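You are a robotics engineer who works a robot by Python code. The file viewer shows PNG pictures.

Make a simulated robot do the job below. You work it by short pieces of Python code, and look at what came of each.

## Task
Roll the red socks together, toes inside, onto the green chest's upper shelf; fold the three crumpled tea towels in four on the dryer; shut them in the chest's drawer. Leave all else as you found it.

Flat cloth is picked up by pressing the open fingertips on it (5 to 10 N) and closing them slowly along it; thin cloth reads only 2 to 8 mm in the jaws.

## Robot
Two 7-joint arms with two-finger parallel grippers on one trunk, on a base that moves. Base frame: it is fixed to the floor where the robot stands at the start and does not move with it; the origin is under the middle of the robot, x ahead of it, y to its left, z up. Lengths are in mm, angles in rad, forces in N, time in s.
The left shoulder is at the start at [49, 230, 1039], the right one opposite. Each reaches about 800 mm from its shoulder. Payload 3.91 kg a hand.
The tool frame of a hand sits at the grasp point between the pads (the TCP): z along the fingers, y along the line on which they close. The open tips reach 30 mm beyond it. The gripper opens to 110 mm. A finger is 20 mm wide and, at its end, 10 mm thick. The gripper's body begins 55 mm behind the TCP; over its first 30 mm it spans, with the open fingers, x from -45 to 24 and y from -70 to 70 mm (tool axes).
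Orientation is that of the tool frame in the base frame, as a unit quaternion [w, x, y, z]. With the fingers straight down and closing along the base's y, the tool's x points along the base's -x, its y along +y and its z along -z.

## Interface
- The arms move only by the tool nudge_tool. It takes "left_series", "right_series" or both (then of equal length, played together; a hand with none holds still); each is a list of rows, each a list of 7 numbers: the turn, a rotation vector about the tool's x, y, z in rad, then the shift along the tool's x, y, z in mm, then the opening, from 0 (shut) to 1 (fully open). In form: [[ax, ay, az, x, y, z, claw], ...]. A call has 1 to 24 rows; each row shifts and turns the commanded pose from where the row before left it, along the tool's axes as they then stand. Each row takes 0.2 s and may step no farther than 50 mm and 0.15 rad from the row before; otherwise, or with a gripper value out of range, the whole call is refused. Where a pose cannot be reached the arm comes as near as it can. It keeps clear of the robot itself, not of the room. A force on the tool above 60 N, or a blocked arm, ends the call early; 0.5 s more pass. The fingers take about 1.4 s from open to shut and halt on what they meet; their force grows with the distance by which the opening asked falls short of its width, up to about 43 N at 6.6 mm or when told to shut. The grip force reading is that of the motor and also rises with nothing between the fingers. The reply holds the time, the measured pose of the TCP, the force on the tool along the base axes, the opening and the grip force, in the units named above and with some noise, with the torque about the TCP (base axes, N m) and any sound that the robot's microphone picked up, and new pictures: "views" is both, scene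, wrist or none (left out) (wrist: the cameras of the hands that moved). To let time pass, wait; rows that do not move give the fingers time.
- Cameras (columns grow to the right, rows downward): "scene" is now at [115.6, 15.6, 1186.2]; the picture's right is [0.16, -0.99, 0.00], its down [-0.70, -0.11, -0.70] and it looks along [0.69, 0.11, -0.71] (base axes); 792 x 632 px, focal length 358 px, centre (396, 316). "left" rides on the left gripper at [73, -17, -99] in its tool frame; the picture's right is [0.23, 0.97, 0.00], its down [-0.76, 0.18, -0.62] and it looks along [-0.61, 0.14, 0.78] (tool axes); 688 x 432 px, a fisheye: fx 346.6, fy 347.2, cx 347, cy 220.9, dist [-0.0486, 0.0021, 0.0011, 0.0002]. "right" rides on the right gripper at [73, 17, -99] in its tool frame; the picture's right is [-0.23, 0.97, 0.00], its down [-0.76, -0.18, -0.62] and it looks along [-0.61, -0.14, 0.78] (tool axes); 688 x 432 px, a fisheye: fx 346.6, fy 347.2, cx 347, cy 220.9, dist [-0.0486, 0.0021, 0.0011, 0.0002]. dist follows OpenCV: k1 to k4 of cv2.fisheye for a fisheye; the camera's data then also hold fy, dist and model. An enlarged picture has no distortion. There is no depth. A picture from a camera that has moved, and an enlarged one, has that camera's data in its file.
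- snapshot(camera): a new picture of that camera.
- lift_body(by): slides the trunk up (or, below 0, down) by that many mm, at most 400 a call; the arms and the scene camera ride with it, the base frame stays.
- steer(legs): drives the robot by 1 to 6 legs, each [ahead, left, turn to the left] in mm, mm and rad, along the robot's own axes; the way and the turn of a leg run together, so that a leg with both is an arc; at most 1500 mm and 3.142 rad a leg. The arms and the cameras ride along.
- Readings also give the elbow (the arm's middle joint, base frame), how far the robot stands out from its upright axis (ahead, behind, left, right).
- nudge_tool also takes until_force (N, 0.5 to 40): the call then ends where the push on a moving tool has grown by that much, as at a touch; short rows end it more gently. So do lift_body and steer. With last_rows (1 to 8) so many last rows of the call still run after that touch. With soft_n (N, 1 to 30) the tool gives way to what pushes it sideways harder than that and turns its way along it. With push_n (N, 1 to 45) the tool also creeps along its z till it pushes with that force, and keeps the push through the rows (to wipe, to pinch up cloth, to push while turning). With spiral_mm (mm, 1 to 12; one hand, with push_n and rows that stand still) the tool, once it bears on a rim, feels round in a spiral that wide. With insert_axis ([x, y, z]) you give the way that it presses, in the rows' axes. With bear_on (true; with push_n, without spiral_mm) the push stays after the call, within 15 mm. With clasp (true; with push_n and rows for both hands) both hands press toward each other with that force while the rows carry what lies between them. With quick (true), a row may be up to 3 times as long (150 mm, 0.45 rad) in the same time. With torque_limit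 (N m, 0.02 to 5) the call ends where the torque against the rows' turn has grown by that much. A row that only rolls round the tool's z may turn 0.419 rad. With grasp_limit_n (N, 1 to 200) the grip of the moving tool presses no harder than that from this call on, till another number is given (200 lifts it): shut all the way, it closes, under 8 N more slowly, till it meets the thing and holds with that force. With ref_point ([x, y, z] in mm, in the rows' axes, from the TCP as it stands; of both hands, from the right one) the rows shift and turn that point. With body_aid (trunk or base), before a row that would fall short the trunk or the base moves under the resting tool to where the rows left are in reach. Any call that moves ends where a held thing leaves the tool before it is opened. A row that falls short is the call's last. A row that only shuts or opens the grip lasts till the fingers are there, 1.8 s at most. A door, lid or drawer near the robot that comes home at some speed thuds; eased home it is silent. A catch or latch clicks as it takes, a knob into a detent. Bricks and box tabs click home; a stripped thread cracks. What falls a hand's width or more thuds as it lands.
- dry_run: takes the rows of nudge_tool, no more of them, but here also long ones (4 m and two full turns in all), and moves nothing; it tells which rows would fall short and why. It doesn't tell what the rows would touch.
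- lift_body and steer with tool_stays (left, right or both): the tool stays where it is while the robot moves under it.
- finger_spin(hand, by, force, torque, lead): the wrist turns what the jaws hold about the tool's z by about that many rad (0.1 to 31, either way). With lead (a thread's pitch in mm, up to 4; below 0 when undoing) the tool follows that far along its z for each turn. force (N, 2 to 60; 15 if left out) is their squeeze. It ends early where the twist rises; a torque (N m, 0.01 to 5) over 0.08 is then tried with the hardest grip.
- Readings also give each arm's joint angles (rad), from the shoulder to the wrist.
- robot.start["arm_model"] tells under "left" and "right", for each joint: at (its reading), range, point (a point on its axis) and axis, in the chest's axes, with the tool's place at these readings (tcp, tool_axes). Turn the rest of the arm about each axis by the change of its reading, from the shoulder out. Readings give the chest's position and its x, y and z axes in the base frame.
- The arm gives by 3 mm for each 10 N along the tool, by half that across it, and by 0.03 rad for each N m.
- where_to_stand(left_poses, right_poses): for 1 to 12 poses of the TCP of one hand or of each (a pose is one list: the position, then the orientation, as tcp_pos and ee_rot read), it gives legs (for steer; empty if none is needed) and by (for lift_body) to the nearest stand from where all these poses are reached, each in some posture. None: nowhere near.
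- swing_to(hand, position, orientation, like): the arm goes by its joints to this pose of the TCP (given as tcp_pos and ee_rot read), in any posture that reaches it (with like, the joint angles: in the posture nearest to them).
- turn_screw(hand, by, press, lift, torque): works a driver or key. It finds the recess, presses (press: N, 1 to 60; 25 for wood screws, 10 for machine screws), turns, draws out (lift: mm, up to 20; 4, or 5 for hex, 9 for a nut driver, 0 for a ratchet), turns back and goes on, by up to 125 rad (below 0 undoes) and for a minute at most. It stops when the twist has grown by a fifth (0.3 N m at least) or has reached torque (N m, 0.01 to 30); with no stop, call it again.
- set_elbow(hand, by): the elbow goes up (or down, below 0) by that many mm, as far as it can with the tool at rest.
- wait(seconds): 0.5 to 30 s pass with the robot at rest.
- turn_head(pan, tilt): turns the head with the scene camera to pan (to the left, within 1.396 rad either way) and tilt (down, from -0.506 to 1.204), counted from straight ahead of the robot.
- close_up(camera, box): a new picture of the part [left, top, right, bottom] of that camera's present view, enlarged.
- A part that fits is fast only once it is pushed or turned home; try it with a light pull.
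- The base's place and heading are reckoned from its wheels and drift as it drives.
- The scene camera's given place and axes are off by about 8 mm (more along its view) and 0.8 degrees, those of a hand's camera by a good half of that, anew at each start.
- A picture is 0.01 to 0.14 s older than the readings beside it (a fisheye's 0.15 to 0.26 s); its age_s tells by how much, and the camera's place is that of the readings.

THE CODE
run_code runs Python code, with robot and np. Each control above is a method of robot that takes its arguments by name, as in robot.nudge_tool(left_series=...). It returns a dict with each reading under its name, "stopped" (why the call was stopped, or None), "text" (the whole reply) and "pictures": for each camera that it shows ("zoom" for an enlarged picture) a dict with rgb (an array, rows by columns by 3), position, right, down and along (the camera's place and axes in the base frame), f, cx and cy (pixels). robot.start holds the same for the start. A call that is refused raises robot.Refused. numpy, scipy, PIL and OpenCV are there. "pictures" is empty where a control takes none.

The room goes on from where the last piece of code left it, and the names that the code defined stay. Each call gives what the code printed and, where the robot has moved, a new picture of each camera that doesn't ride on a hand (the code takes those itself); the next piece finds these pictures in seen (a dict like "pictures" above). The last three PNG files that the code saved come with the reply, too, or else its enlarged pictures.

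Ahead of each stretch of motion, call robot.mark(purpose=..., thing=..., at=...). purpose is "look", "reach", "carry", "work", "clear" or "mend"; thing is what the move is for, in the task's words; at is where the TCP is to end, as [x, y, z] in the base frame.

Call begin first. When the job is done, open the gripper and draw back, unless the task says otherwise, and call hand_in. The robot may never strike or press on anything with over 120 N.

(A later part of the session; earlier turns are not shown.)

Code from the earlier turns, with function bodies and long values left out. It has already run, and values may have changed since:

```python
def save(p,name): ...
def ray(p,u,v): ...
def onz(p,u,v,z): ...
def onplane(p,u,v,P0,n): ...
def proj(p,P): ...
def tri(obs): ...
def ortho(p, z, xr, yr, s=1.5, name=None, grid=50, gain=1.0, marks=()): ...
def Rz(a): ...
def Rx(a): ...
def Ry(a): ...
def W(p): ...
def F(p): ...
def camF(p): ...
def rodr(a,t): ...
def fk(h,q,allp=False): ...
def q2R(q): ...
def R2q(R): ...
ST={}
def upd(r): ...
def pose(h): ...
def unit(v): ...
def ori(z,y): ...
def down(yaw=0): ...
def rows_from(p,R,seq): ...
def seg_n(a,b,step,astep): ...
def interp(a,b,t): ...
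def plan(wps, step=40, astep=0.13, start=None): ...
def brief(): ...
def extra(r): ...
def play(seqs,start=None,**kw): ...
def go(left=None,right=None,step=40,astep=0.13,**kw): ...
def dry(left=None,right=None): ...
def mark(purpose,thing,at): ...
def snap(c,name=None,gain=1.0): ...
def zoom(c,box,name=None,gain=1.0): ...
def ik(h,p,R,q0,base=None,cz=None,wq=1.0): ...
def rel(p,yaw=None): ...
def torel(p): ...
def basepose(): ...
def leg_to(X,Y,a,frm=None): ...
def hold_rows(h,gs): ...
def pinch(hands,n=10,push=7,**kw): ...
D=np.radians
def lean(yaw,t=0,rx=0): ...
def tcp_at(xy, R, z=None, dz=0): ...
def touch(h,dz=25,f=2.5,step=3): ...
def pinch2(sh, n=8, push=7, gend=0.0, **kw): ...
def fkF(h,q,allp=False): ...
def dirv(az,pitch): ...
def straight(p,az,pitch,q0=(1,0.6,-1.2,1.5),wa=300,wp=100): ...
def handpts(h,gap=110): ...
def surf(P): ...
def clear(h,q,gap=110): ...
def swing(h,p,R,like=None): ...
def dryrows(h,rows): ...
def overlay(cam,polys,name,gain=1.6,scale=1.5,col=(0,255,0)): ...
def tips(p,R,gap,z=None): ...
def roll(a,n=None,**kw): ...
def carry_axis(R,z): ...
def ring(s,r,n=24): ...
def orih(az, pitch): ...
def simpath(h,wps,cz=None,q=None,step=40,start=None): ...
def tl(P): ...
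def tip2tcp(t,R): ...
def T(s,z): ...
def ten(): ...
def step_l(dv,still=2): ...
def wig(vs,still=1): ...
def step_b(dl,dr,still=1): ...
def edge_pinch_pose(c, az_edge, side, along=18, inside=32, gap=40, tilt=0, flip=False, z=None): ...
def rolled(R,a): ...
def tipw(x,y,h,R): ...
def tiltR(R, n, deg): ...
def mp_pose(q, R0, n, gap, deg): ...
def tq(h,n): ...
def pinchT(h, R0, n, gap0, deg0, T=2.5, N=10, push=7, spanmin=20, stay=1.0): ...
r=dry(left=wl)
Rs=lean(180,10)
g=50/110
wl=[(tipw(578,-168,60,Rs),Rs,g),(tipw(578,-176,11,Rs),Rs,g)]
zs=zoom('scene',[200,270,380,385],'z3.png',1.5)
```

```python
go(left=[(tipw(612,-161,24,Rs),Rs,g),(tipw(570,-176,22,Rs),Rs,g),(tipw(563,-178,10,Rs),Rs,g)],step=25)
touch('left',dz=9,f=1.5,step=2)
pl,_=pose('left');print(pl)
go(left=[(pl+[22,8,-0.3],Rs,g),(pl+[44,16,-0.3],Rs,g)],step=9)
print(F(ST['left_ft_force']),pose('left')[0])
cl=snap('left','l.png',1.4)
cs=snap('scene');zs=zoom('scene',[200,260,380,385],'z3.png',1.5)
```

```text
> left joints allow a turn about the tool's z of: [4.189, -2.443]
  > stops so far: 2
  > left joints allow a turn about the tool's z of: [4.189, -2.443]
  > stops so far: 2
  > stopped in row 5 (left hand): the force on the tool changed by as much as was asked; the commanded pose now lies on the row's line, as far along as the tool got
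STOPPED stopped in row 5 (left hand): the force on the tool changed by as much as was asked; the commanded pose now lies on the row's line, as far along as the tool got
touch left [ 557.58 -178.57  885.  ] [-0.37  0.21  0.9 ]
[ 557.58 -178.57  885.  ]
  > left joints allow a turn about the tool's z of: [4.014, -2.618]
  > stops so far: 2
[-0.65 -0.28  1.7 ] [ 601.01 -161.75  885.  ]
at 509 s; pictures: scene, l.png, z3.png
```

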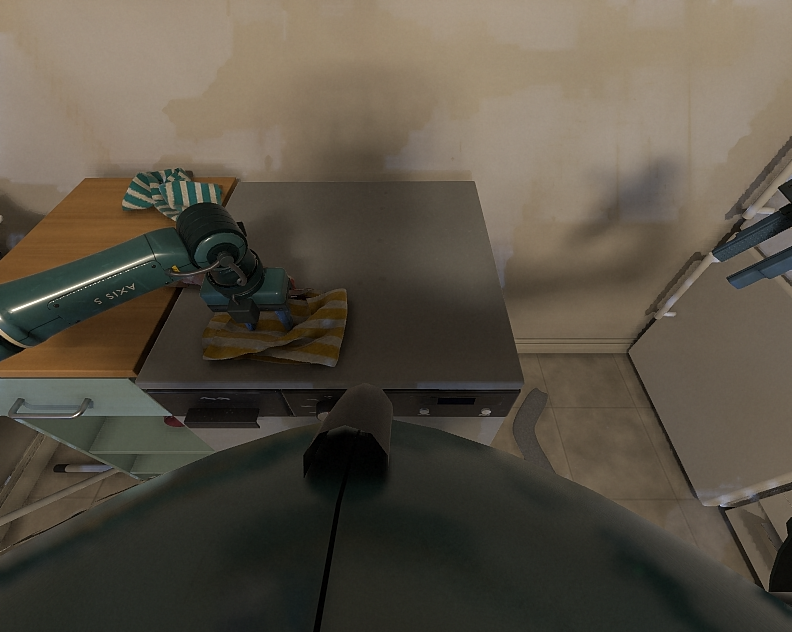

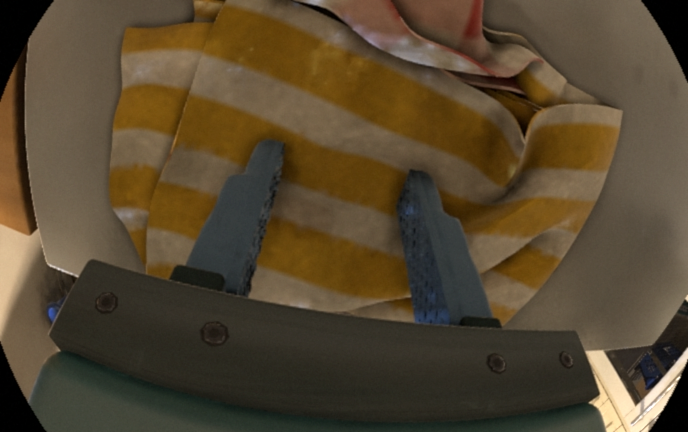

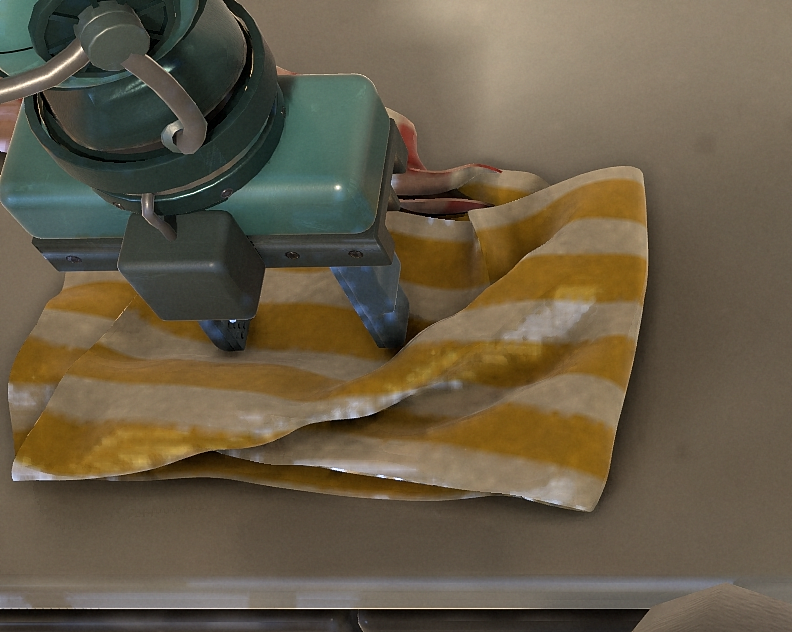

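```python
Rr=orih(90,-48)
pr=tcp_at((550,-266),Rr,z=855)
wr=[([555,-480,960],orih(88,-52),0.2),(pr+[0,-12,30],Rr,0.15),(pr+[0,0,8],Rr,0.15)]
r=dry(right=wr)
if r['text'].startswith('every'):
    mark('mend','yellow tea towel, pinned at its fold',pr)
    go(right=wr,step=40)
    touch('right',dz=16,f=3,step=3)
    pr,_=pose('right');go(right=[(pr+[0,0,-1.5],Rr,0.15)])
    print(F(ST['right_ft_force']),F(ST['left_ft_force']))
    pl,_=pose('left')
    mark('mend','top layer of the yellow tea towel',pl+[24,28,0])
    go(left=[(pl+[12,14,-0.5],Rs,g),(pl+[24,28,-0.5],Rs,g)],step=7)
brief()
cl=snap('left','l.png',1.4);cr=snap('right','r.png',1.4)
cs=snap('scene');zs=zoom('scene',[180,250,380,385],'z3.png',1.5)
```

```text
every row is in reach
  > right joints allow a turn about the tool's z of: [5.236, -2.443]
  > stops so far: 2
  > right joints allow a turn about the tool's z of: [5.236, -2.443]
  > stops so far: 2
  > stopped in row 6 (right hand): the force on the tool changed by as much as was asked; the commanded pose now lies on the row's line, as far along as the tool got
STOPPED stopped in row 6 (right hand): the force on the tool changed by as much as was asked; the commanded pose now lies on the row's line, as far along as the tool got
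touch right [ 549.93 -278.98  882.  ] [1.31 0.14 1.8 ]
  > right joints allow a turn about the tool's z of: [5.236, -2.618]
  > stops so far: 2
[ 1.02 -0.35  4.2 ] [-0.41 -0.01  0.7 ]
  > left joints allow a turn about the tool's z of: [3.84, -2.618]
  > stops so far: 2
left p [ 624.72 -134.37  885.2 ] z [0.17, 0.0, -0.98] y [-0.0, -1.0, -0.0] F [-1.31 -1.28  2.5 ] gap 49.6 gf 0.0 q [1.01, 0.83, -1.19, 1.73, -2.08, 1.46, 0.85]
right p [ 549.88 -278.79  881.5 ] z [-0.0, 0.67, -0.74] y [1.0, -0.0, -0.0] F [1.18 0.21 3.6 ] gap 15.7 gf 0.0 q [1.44, 0.29, -1.96, 1.61, -1.39, 0.46, -0.45]
t 516.6 base [ 128.23 -363.49] -0.012 chest z 1191.0 stopped None
at 517 s; pictures: scene, l.png, r.png, z3.png
```

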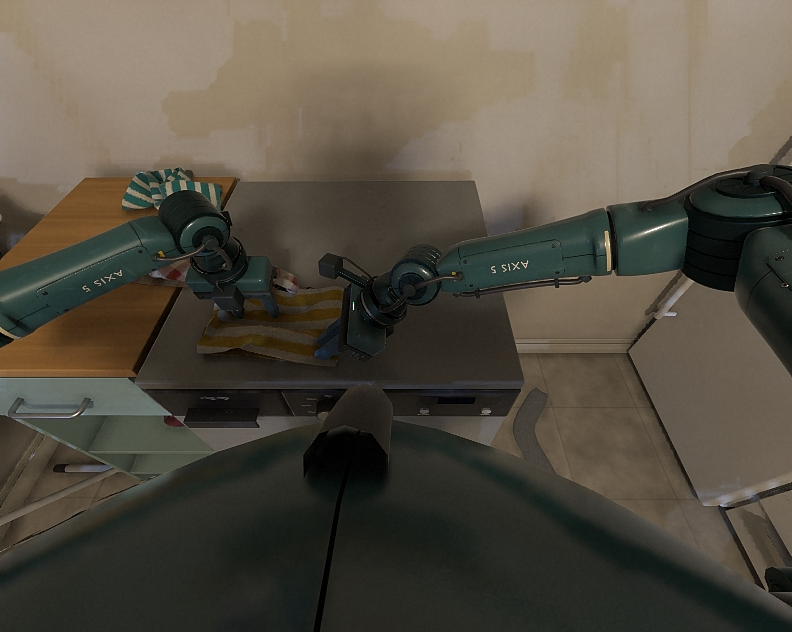

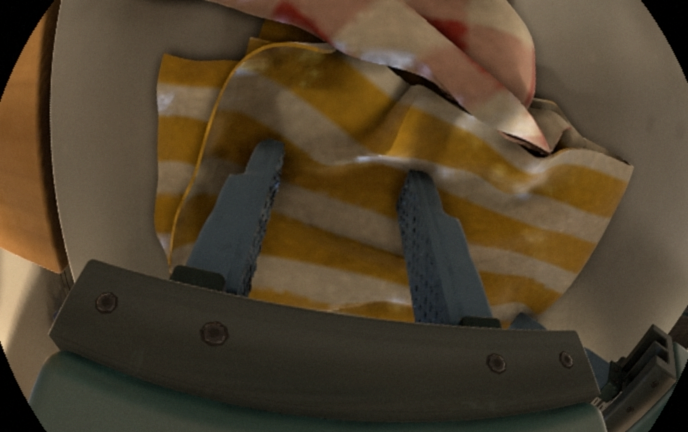

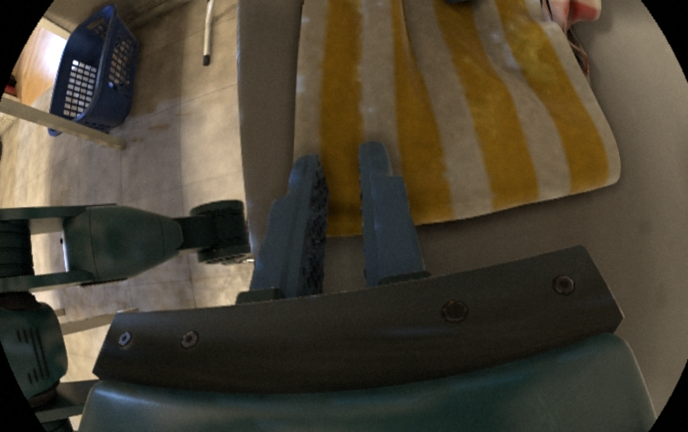

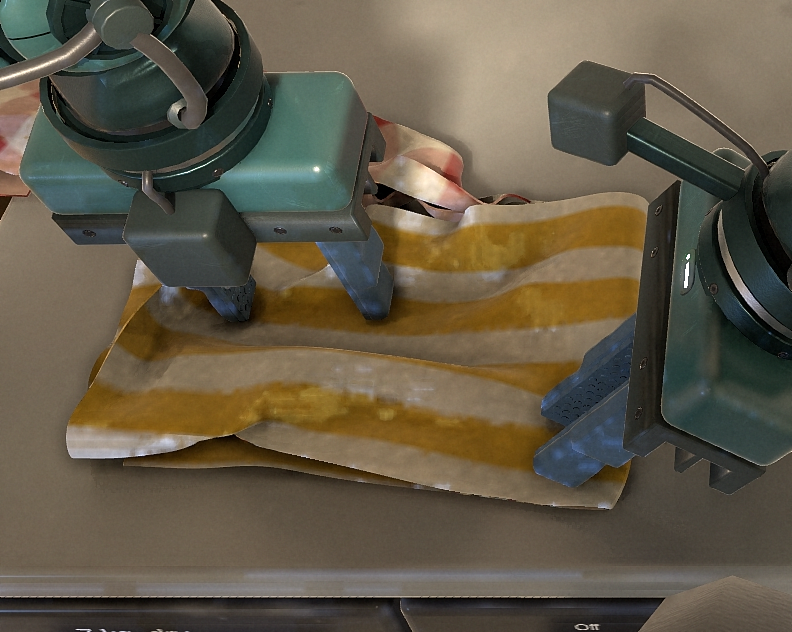

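```python
pl,_=pose('left');pr,Rr=pose('right')
mark('clear','yellow tea towel',pl+[0,60,110])
go(left=[(pl+[-5,0,5],Rs,g),(pl+[-8,0,40],Rs,g),(pl+[0,60,120],lean(160,15),g)],right=[(pr,Rr,0.15),(pr+[0,-5,25],Rr,0.2),(pr+[20,-90,110],orih(85,-60),0.4)],step=25)
brief()
cs=snap('scene');zs=zoom('scene',[180,250,380,385],'z3.png',1.5)
ortho(zs,858,(490,730),(-330,-20),3,'o.png',gain=1.5,grid=25)
cl=snap('left','l.png',1.4)
```

```text
> left joints allow a turn about the tool's z of: [3.316, -2.618]
  > right joints allow a turn about the tool's z of: [4.189, -2.618]
  > stops so far: 2
left p [ 626.02  -73.98 1004.8 ] z [0.24, -0.09, -0.97] y [-0.34, -0.94, 0.0] F [-0.21 -0.37 -0.2 ] gap 49.9 gf 0.1 q [1.15, 1.05, -1.04, 1.82, -1.82, 1.52, 0.36]
right p [ 569.69 -368.52  990.7 ] z [0.04, 0.5, -0.87] y [1.0, -0.08, 0.0] F [ 0.95 -0.06  0.2 ] gap 43.5 gf 0.0 q [1.76, 0.5, -1.92, 1.81, -1.3, 0.78, -0.33]
t 518.7 base [ 128.23 -363.49] -0.012 chest z 1191.0 stopped None
at 519 s; pictures: scene, z3.png, o.png, l.png
```

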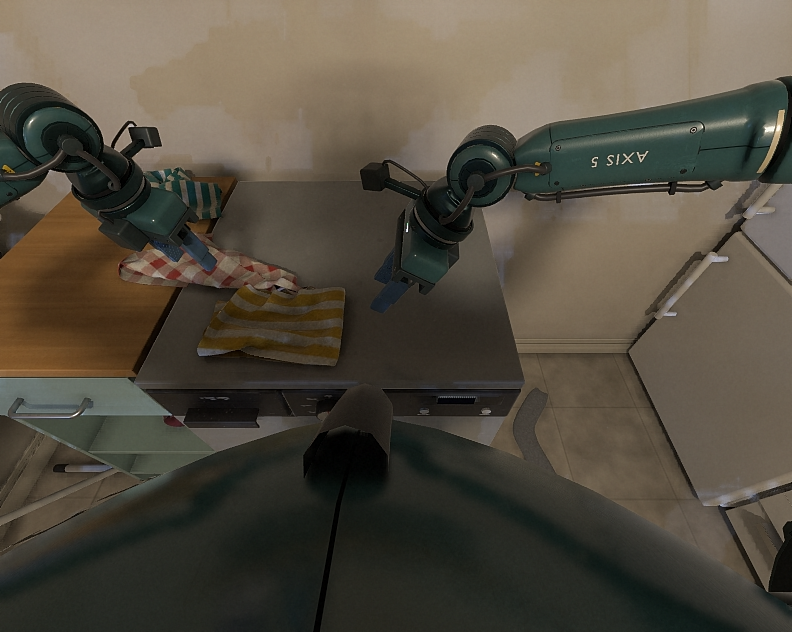

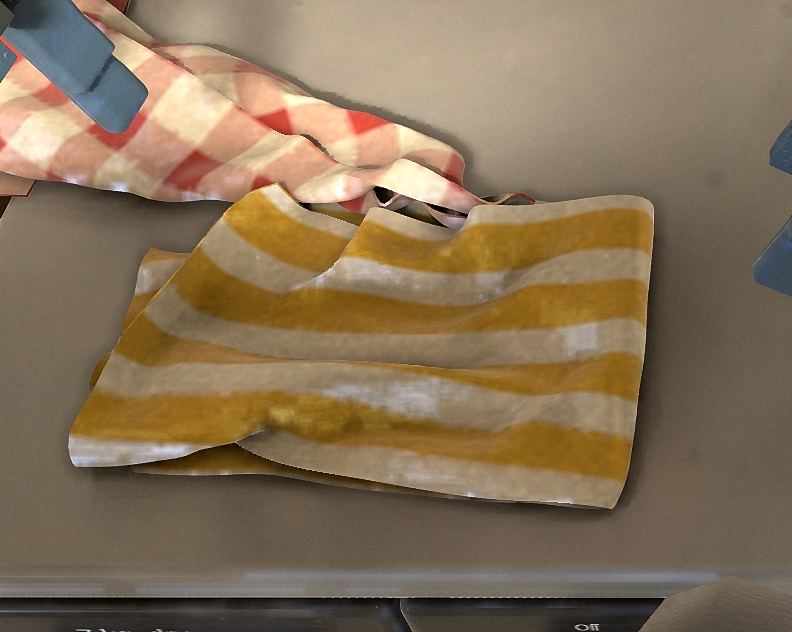

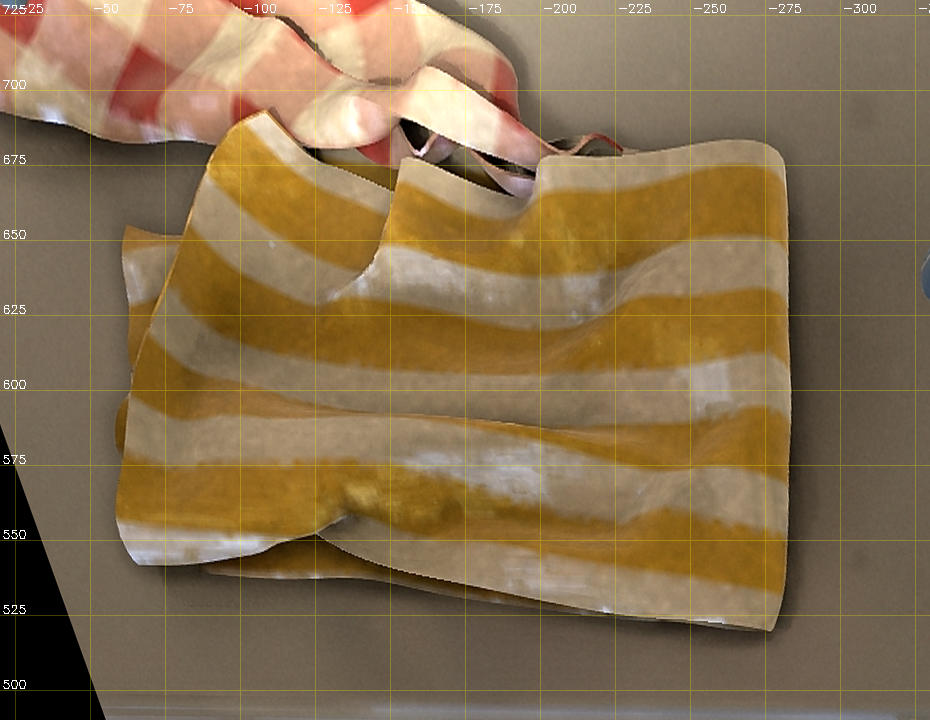

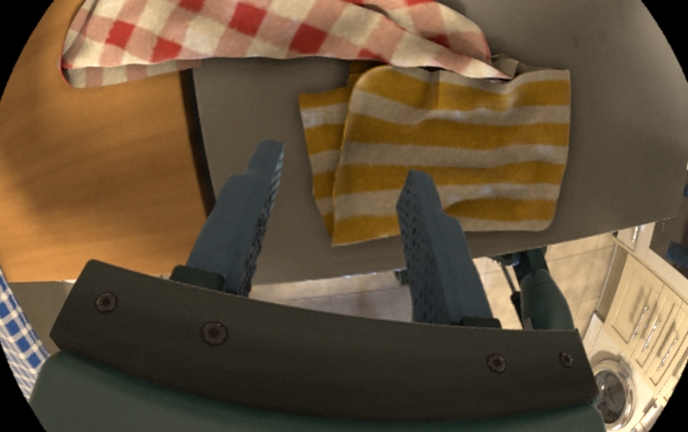

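```python
mark('reach','red tea towel',[720,100,960])
r=upd(robot.steer(legs=[leg_to(130,-110,-0.01)]));extra(r)
brief()
cs=snap('scene');zs=zoom('scene',[220,190,520,380],'z3.png',1.4)
ortho(zs,862,(640,900),(-260,220),2.3,'o.png',gain=1.4,grid=50)
cl=snap('left','l.png',1.4);cr=snap('right')
```

```text
> stops so far: 2
left p [ 628.57  184.09 1004.5 ] z [0.24, -0.09, -0.97] y [-0.34, -0.94, 0.0] F [-0.17 -0.15  0.1 ] gap 49.9 gf 0.0 q [1.15, 1.05, -1.04, 1.82, -1.82, 1.52, 0.36]
right p [ 573.53 -110.62  990.  ] z [0.04, 0.5, -0.87] y [1.0, -0.08, 0.0] F [1.02 0.07 0.1 ] gap 43.5 gf 0.1 q [1.76, 0.5, -1.92, 1.81, -1.3, 0.78, -0.33]
t 521.6 base [ 133.56 -108.1 ] -0.013 chest z 1190.9 stopped None
at 522 s; pictures: scene, z3.png, o.png, l.png
```

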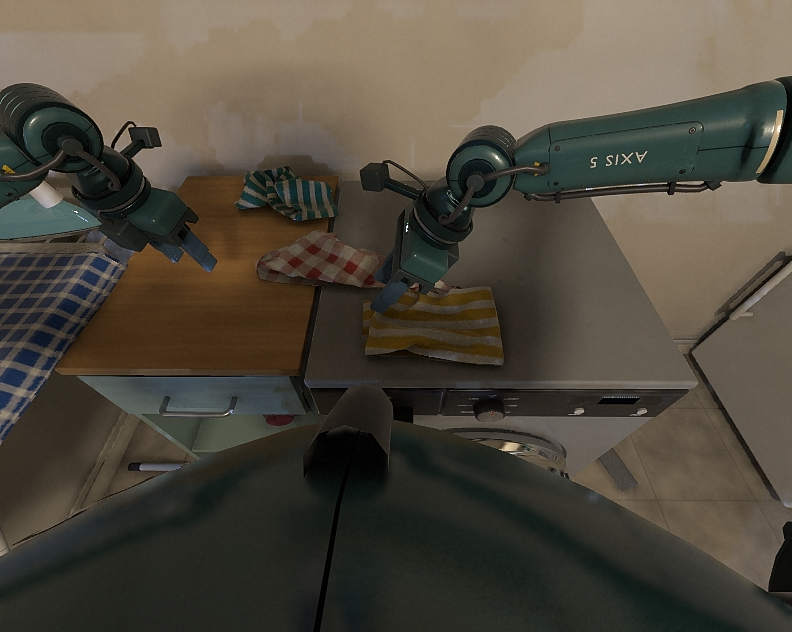

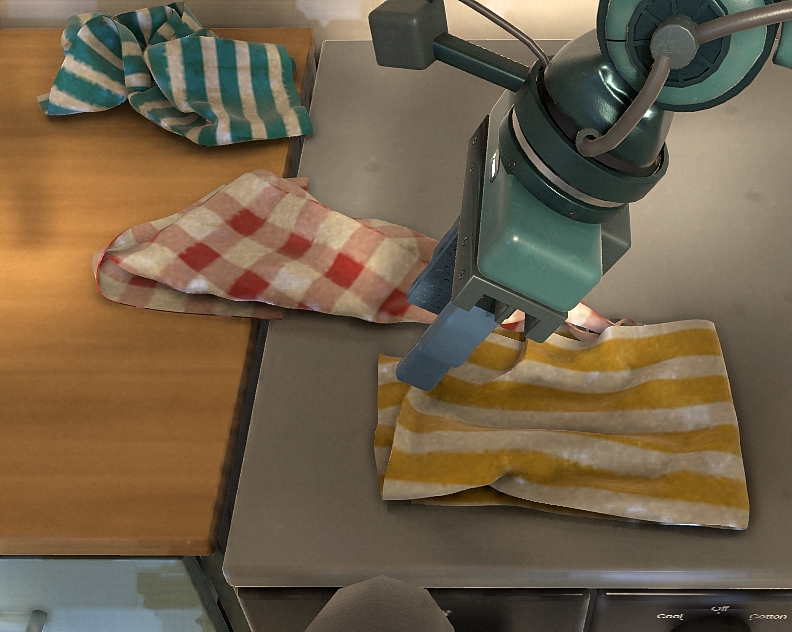

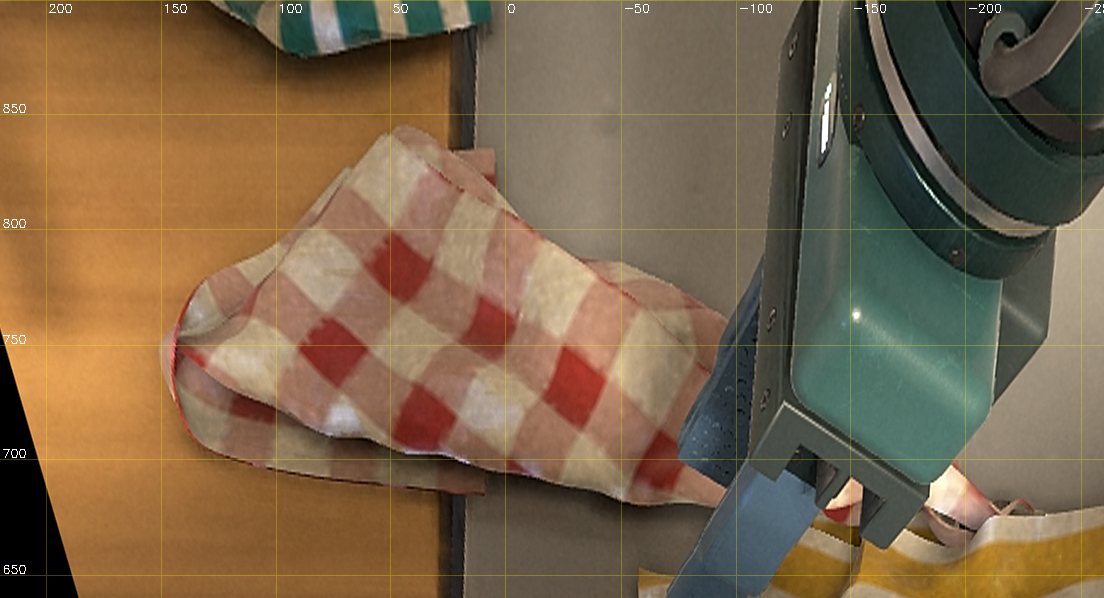

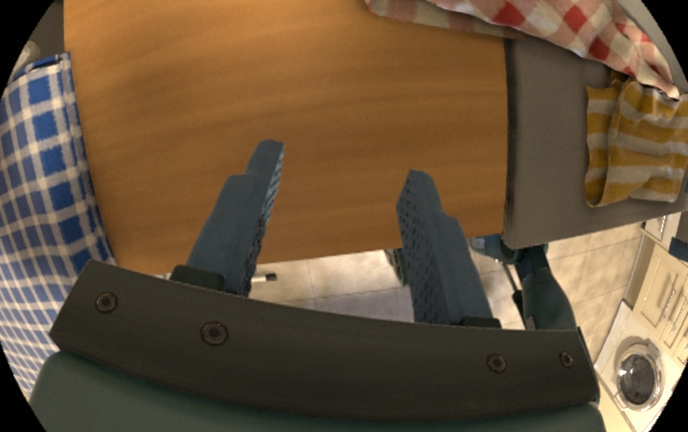

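```python
wl=[([690,135,965],lean(110,15),0.4)]
wr=[([560,-300,1040],orih(80,-60),0.4)]
r=dry(left=wl,right=wr)
if r['text'].startswith('every'):
    mark('reach','hem of the red tea towel',[695,110,885])
    go(left=wl,right=wr,step=35)
brief()
cs=snap('scene');zs=zoom('scene',[240,210,400,320],'z3.png',1.4)
cl=snap('left','l.png',1.4);ortho(cl,852,(630,860),(-30,200),3.2,'o.png',gain=1.4,grid=25)
```

```text
every row is in reach
  > left joints allow a turn about the tool's z of: [2.269, -3.665]
  > right joints allow a turn about the tool's z of: [3.84, -2.443]
  > stops so far: 2
left p [689.92 135.63 965.1 ] z [0.09, -0.25, -0.97] y [-0.94, -0.34, 0.0] F [0.24 0.27 0.  ] gap 43.8 gf 0.0 q [1.19, 0.77, -1.11, 1.39, -1.7, 1.5, -0.66]
right p [ 559.57 -299.49 1040.3 ] z [0.09, 0.5, -0.86] y [0.98, -0.17, 0.0] F [ 1.14 -0.   -0.1 ] gap 43.5 gf 0.2 q [1.88, 1.09, -1.9, 1.98, -1.15, 1.03, -0.65]
t 523.4 base [ 133.6  -107.88] -0.013 chest z 1190.6 stopped None
at 523 s; pictures: scene, z3.png, l.png, o.png
```

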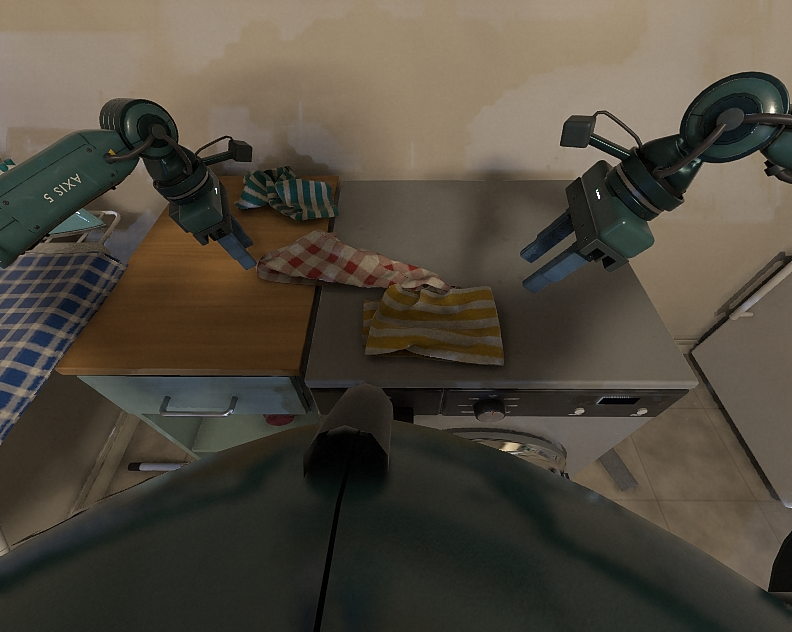

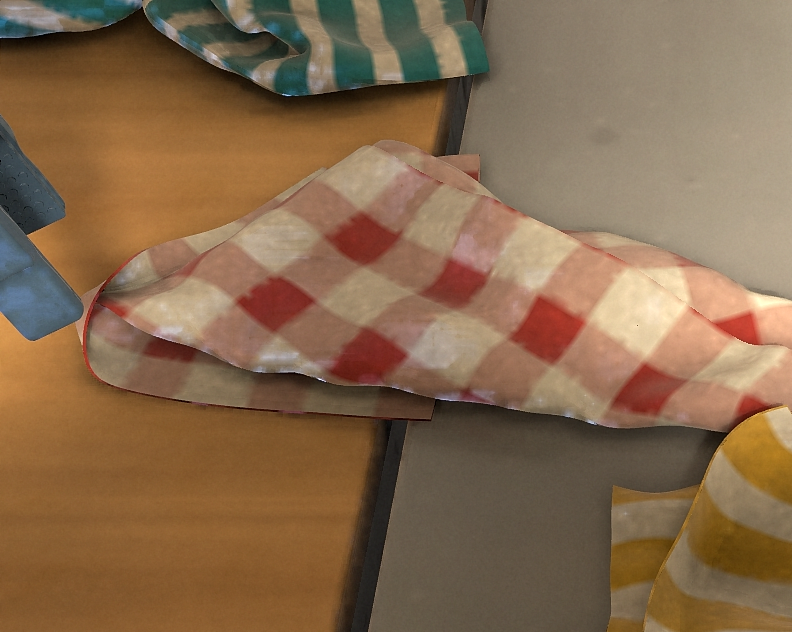

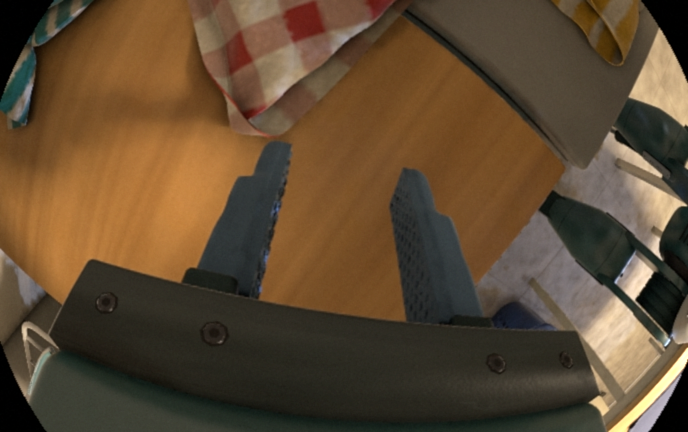

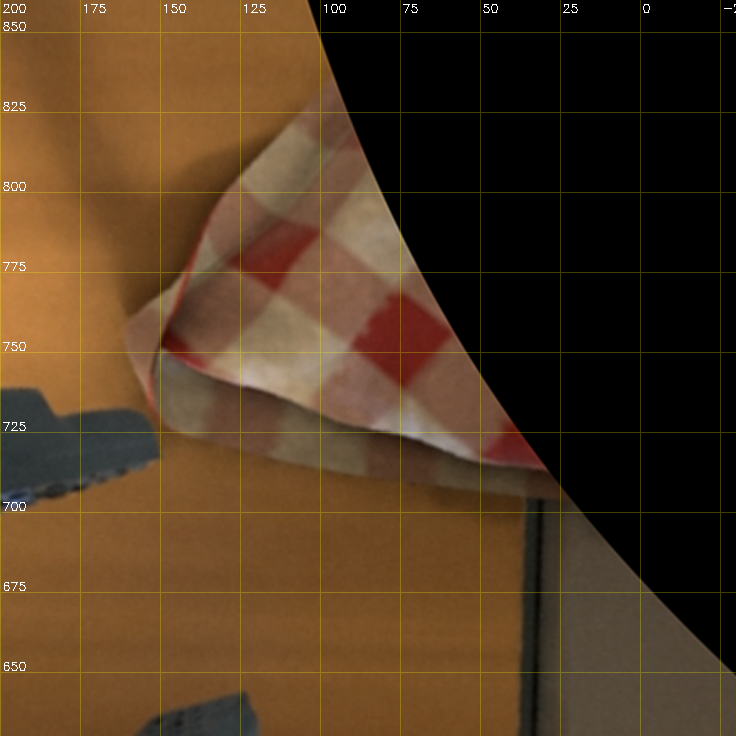

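```python
Rl=lean(82,10);g=34/110
s=-1
def fin(xin,y,z): # inner pad face at xin
    return tcp_at((xin-17,y+2),Rl,z=z)
wl=[(fin(698,66,885),Rl,g),(fin(698,66,853),Rl,g),(fin(731,63,852),Rl,g)]
mark('reach','hem of the red tea towel',wl[-1][0])
go(left=wl[:2],step=25);go(left=wl[2:],step=11)
brief()
cl=snap('left','l.png',1.4);zs=zoom('scene',[240,210,400,320],'z3.png',1.4)
```

```text
> left joints allow a turn about the tool's z of: [1.92, -4.538]
  > stops so far: 2
  > left joints allow a turn about the tool's z of: [1.745, -4.189]
  > stops so far: 2
left p [712.75  60.89 883.7 ] z [-0.02, -0.17, -0.98] y [-0.99, 0.14, -0.0] F [-0.14 -0.24  0.6 ] gap 33.9 gf 0.0 q [1.19, 0.46, -1.24, 1.06, -1.78, 1.46, -1.15]
right p [ 559.57 -299.49 1040.3 ] z [0.09, 0.49, -0.87] y [0.98, -0.17, 0.0] F [0.82 0.01 0.1 ] gap 43.5 gf 0.1 q [1.88, 1.09, -1.9, 1.98, -1.15, 1.03, -0.65]
t 526.3 base [ 133.6  -107.88] -0.013 chest z 1190.6 stopped None
at 526 s; pictures: scene, l.png, z3.png
```

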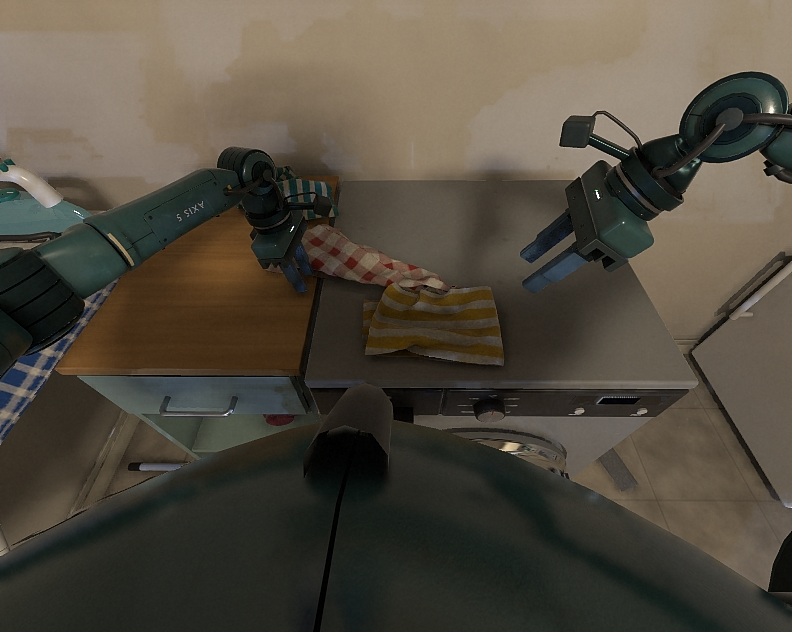

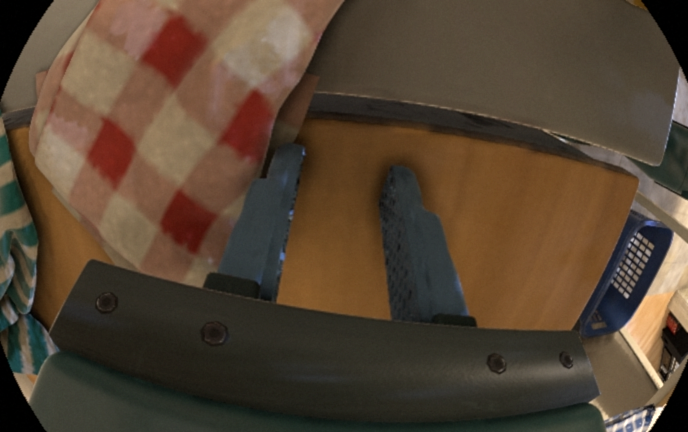

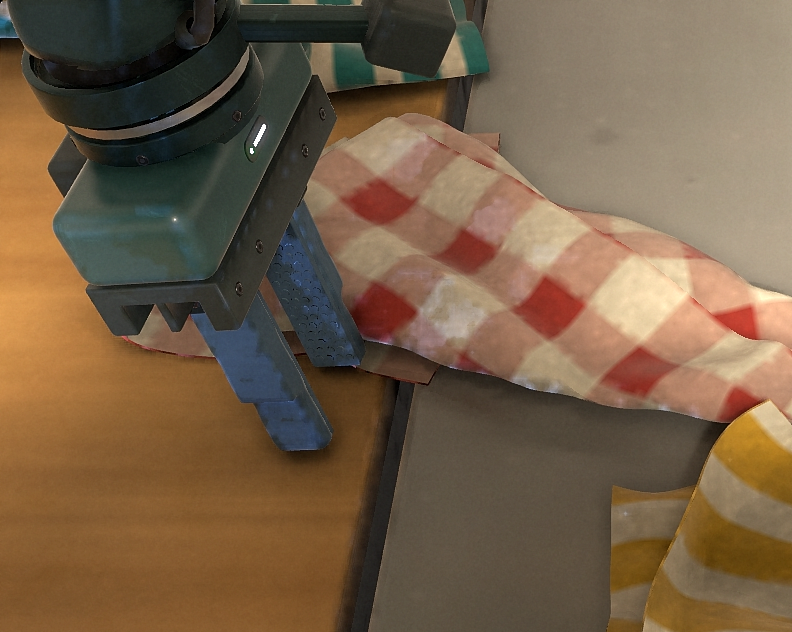

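```python
p0,R0_=pose('left')
def finw(x,y,yaw,z):
    R=tiltR(lean(yaw,10),np.array([-np.cos(D(yaw-90)),-np.sin(D(yaw-90))]),4)   # far finger lower
    return np.array([x,y,z])-R@np.array([-9,-22,30]),R
c0=p0+R0_@np.array([-9,-22,30]);print(c0)
zc=c0[2]-1
wl=[(*finw(c0[0],c0[1],82,zc),g)]+[(*finw(x,y,yaw,zc),g) for x,y,yaw in [(705,68,76),(668,98,64),(640,145,50),(625,205,38)]]
print(wl[0][0],p0,(wl[0][1]@[0,-1,0]).round(2))
r=dry(left=wl)
if r['text'].startswith('every'):
    mark('work','tail of the red tea towel, drawn out',wl[-1][0])
    r=upd(robot.nudge_tool(left_series=rows_from(p0,R0_,[wl[0],wl[0],wl[0]]),push_n=3));extra(r)
    sq=plan({'left':wl[1:]},step=16,start={'left':wl[0]})
    play(sq,start={'left':wl[0]},push_n=3)
brief()
cl=snap('left','l.png',1.4);cs=snap('scene');zs=zoom('scene',[170,200,470,380],'z3.png',1.4)
```

```text
[735.07  61.46 852.61]
[714.97  60.6  884.17] [712.75  60.89 883.7 ] [ 0.99 -0.14 -0.07]
every row is in reach
  > left joints allow a turn about the tool's z of: [1.745, -4.189]
  > stops so far: 2
  > left joints allow a turn about the tool's z of: [0.873, -4.887]
  > stops so far: 2
left p [610.96 218.09 884.7 ] z [-0.17, -0.05, -0.98] y [-0.61, 0.79, 0.07] F [ 0.84 -0.81  3.7 ] gap 33.9 gf 0.6 q [1.12, 0.92, -1.28, 1.44, -1.7, 1.59, -1.98]
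right p [ 559.4  -299.63 1040.3 ] z [0.09, 0.5, -0.86] y [0.98, -0.17, 0.0] F [ 0.93 -0.37 -0.1 ] gap 43.5 gf 0.1 q [1.88, 1.09, -1.9, 1.98, -1.15, 1.03, -0.65]
t 530.8 base [ 133.57 -107.78] -0.013 chest z 1190.8 stopped None
at 531 s; pictures: scene, l.png, z3.png
```

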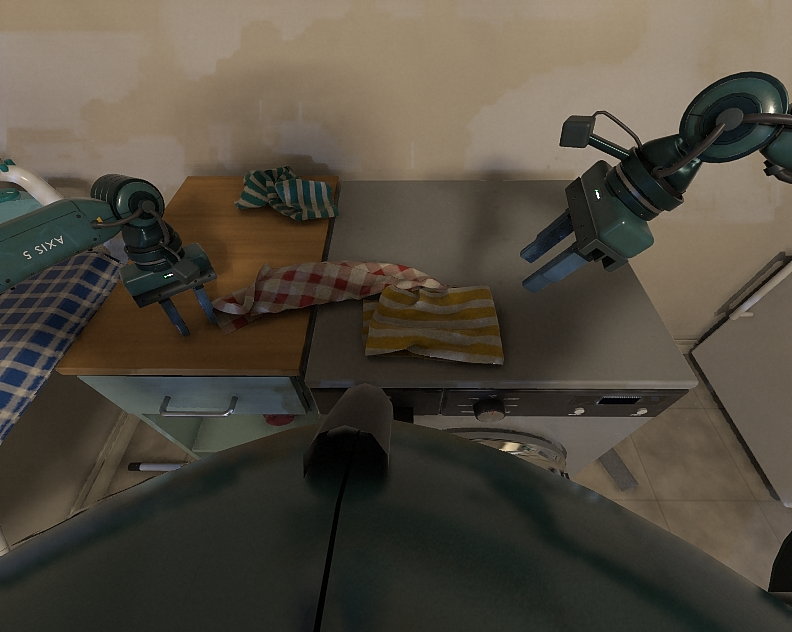

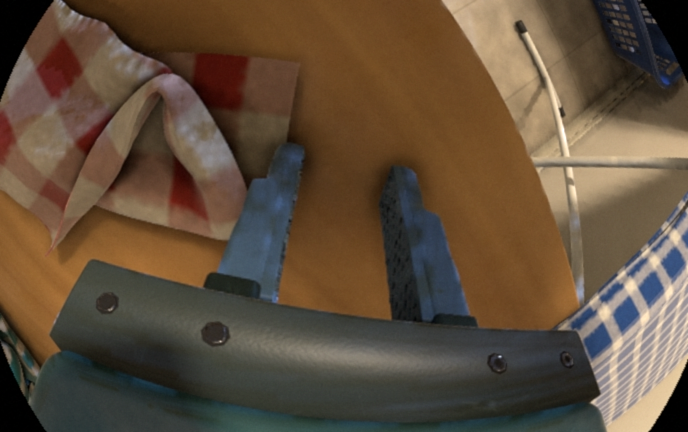

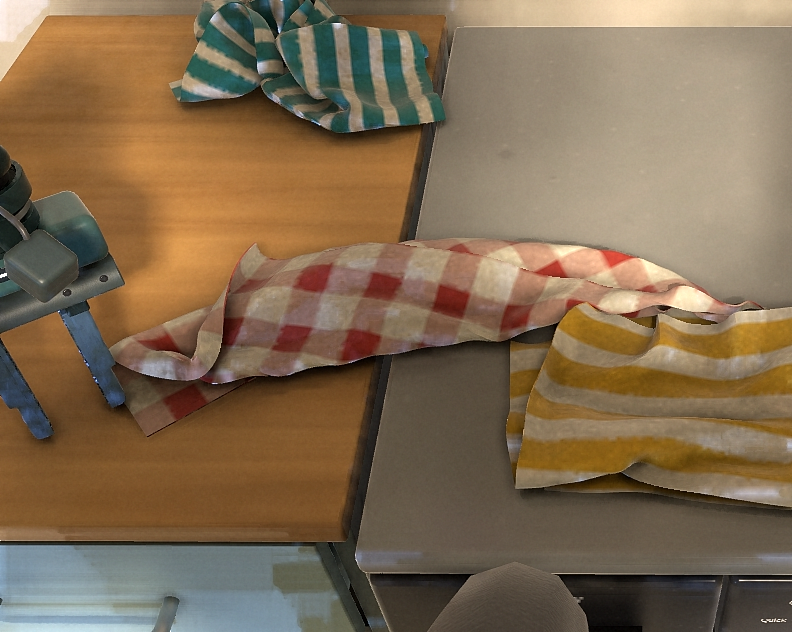

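```python
ZC=848
c=onz(cl,298,63,ZC+1);e1=onz(cl,170,53,ZC+1);e2=onz(cl,289,135,ZC+1);print(c,e1,e2,[onz(cl,u,v,ZC+20).round() for u,v in[(245,195),(215,130),(185,85)]])
az=np.degrees(np.arctan2(*(e1-c)[[1,0]]));print(az)
p,R,s=edge_pinch_pose(c,az,+1,along=10,inside=29,gap=37,tilt=15,z=ZC+1);print(p,s)
pl,Rl=pose('left')
wl=[(pl+[-4,2,22],Rl,37/110),(p+[-8,8,34],lean(az+180-40,12),37/110),(p+[-3,3,28],R,37/110),(p+[0,0,8],R,37/110)]
r=dry(left=wl)
if r['text'].startswith('every'):
    mark('reach','diagonal corner of the red tea towel',p)
    go(left=wl,step=20,astep=0.145)
brief()
cl=snap('left','l.png',1.4)
```

```text
[591.02 169.12 849.  ] [626.4  125.29 849.  ] [614.58 189.97 849.  ] [array([640., 193., 868.]), array([629., 165., 868.]), array([625., 144., 868.])]
-51.09092336893216
[606.05 167.21 880.31] -1
every row is in reach
  > left joints allow a turn about the tool's z of: [2.793, -3.316]
  > stops so far: 2
left p [606.09 166.78 886.5 ] z [0.15, -0.2, -0.97] y [-0.78, -0.63, 0.0] F [-0.19 -0.05  0.1 ] gap 36.8 gf 0.0 q [0.95, 1.04, -1.16, 1.77, -1.83, 1.25, -0.21]
right p [ 559.66 -299.46 1040.3 ] z [0.09, 0.49, -0.87] y [0.98, -0.17, 0.0] F [ 1.29 -0.17  0.  ] gap 43.5 gf 0.1 q [1.88, 1.09, -1.9, 1.98, -1.15, 1.03, -0.65]
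t 534.5 base [ 133.57 -107.78] -0.013 chest z 1190.8 stopped None
at 534 s; pictures: scene, l.png
```

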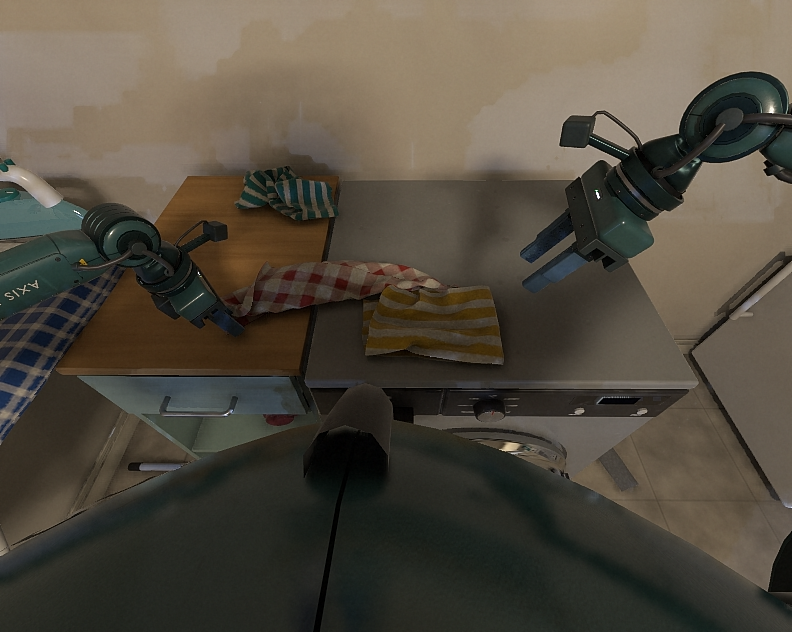

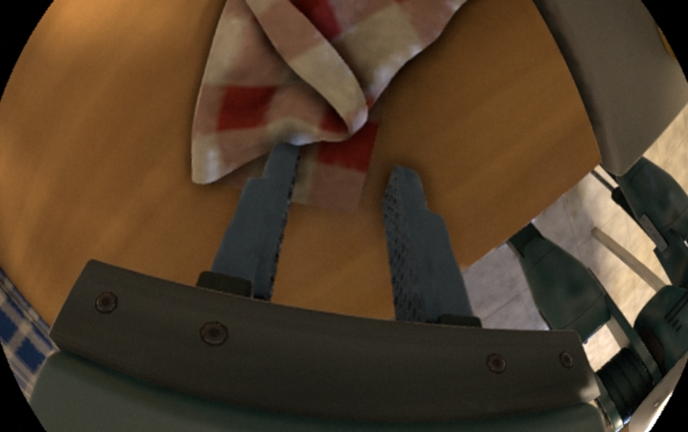

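```python
touch('left',dz=14,f=2.5)
pinch2({'left':s},n=7,push=7)
print(ST['left_finger_gap'],ST['left_grip_force'])
pl,Rl=pose('left')
LINK=np.array([680,-200,862.])
wl=[(pl+[-10,10,30],Rl,0),([575,190,990],lean(110,18),0),([570,120,1120],lean(95,20),0),([580,60,1200],lean(90,20),0)]
for w in wl: print(np.linalg.norm(np.array(w[0])-[0,0,30]-LINK))
mark('work','red tea towel, spread by two corners',[580,60,1200])
go(left=wl,step=30)
upd(robot.wait(seconds=0.5))
brief()
cl=snap('left','l.png',1.4);cs=snap('scene');zs=zoom('scene',[220,80,540,380],'z3.png',1.4)
```

```text
> left joints allow a turn about the tool's z of: [2.793, -3.316]
  > stops so far: 2
  > stopped in row 3 (left hand): the force on the tool changed by as much as was asked; the commanded pose now lies on the row's line, as far along as the tool got
STOPPED stopped in row 3 (left hand): the force on the tool changed by as much as was asked; the commanded pose now lies on the row's line, as far along as the tool got
touch left [605.91 167.45 883.3 ] [ 0.24 -0.14  1.1 ]
  > left joints allow a turn about the tool's z of: [2.618, -3.316]
  > stops so far: 2
2.6 42.8
392.4645044594273
415.6067853151582
408.0245090677765
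415.28785197739654
  > left joints allow a turn about the tool's z of: [2.443, -3.665]
  > stops so far: 2
left p [ 579.53   59.64 1195.8 ] z [-0.0, -0.34, -0.94] y [-1.0, -0.0, 0.0] F [ 0.61 -0.35 -0.5 ] gap 2.6 gf 43.1 q [1.65, 0.78, -1.08, 1.69, -1.24, 1.82, -0.52]
right p [ 559.83 -299.31 1040.1 ] z [0.09, 0.49, -0.87] y [0.98, -0.17, 0.0] F [ 0.88 -0.18  0.2 ] gap 43.5 gf 0.1 q [1.88, 1.09, -1.9, 1.98, -1.15, 1.03, -0.65]
t 541.1 base [ 133.57 -107.78] -0.013 chest z 1191.0 stopped None
at 542 s; pictures: scene, l.png, z3.png
```

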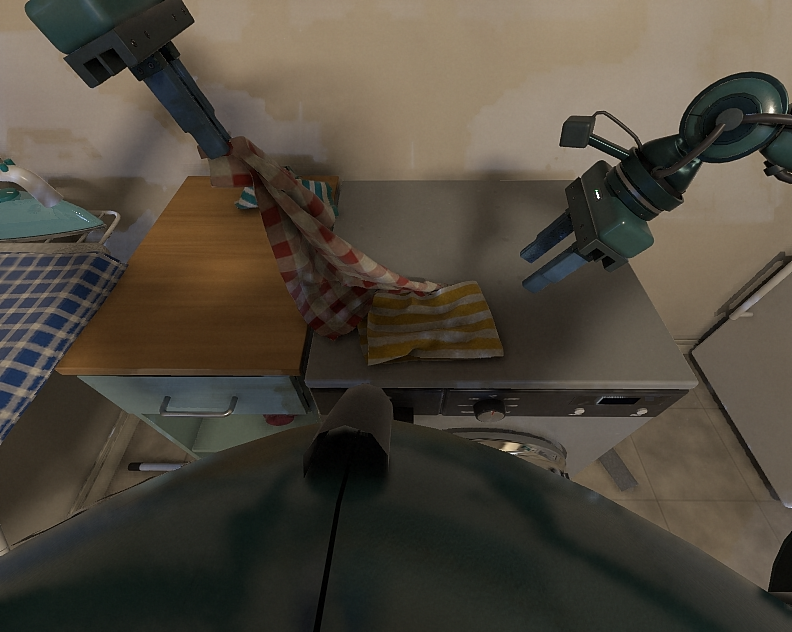

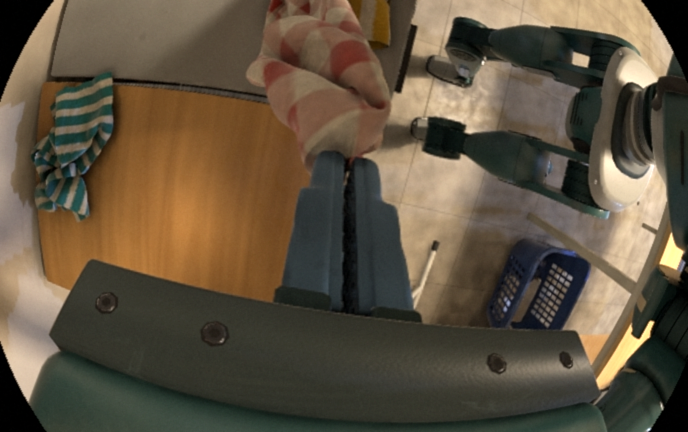

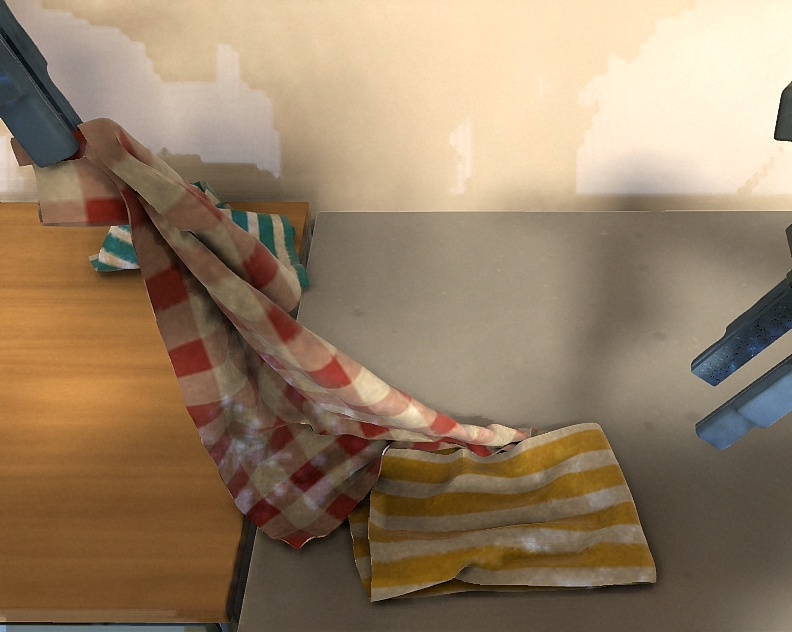

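```python
zs=zoom('scene',[180,110,340,250],'z3.png',1.7)
zl=zoom('left',[230,0,450,220],'z1.png',1.5)
zs2=zoom('scene',[270,240,450,370],'z2.png',1.7)
```

```text
at 542 s; pictures: z3.png, z1.png, z2.png
```

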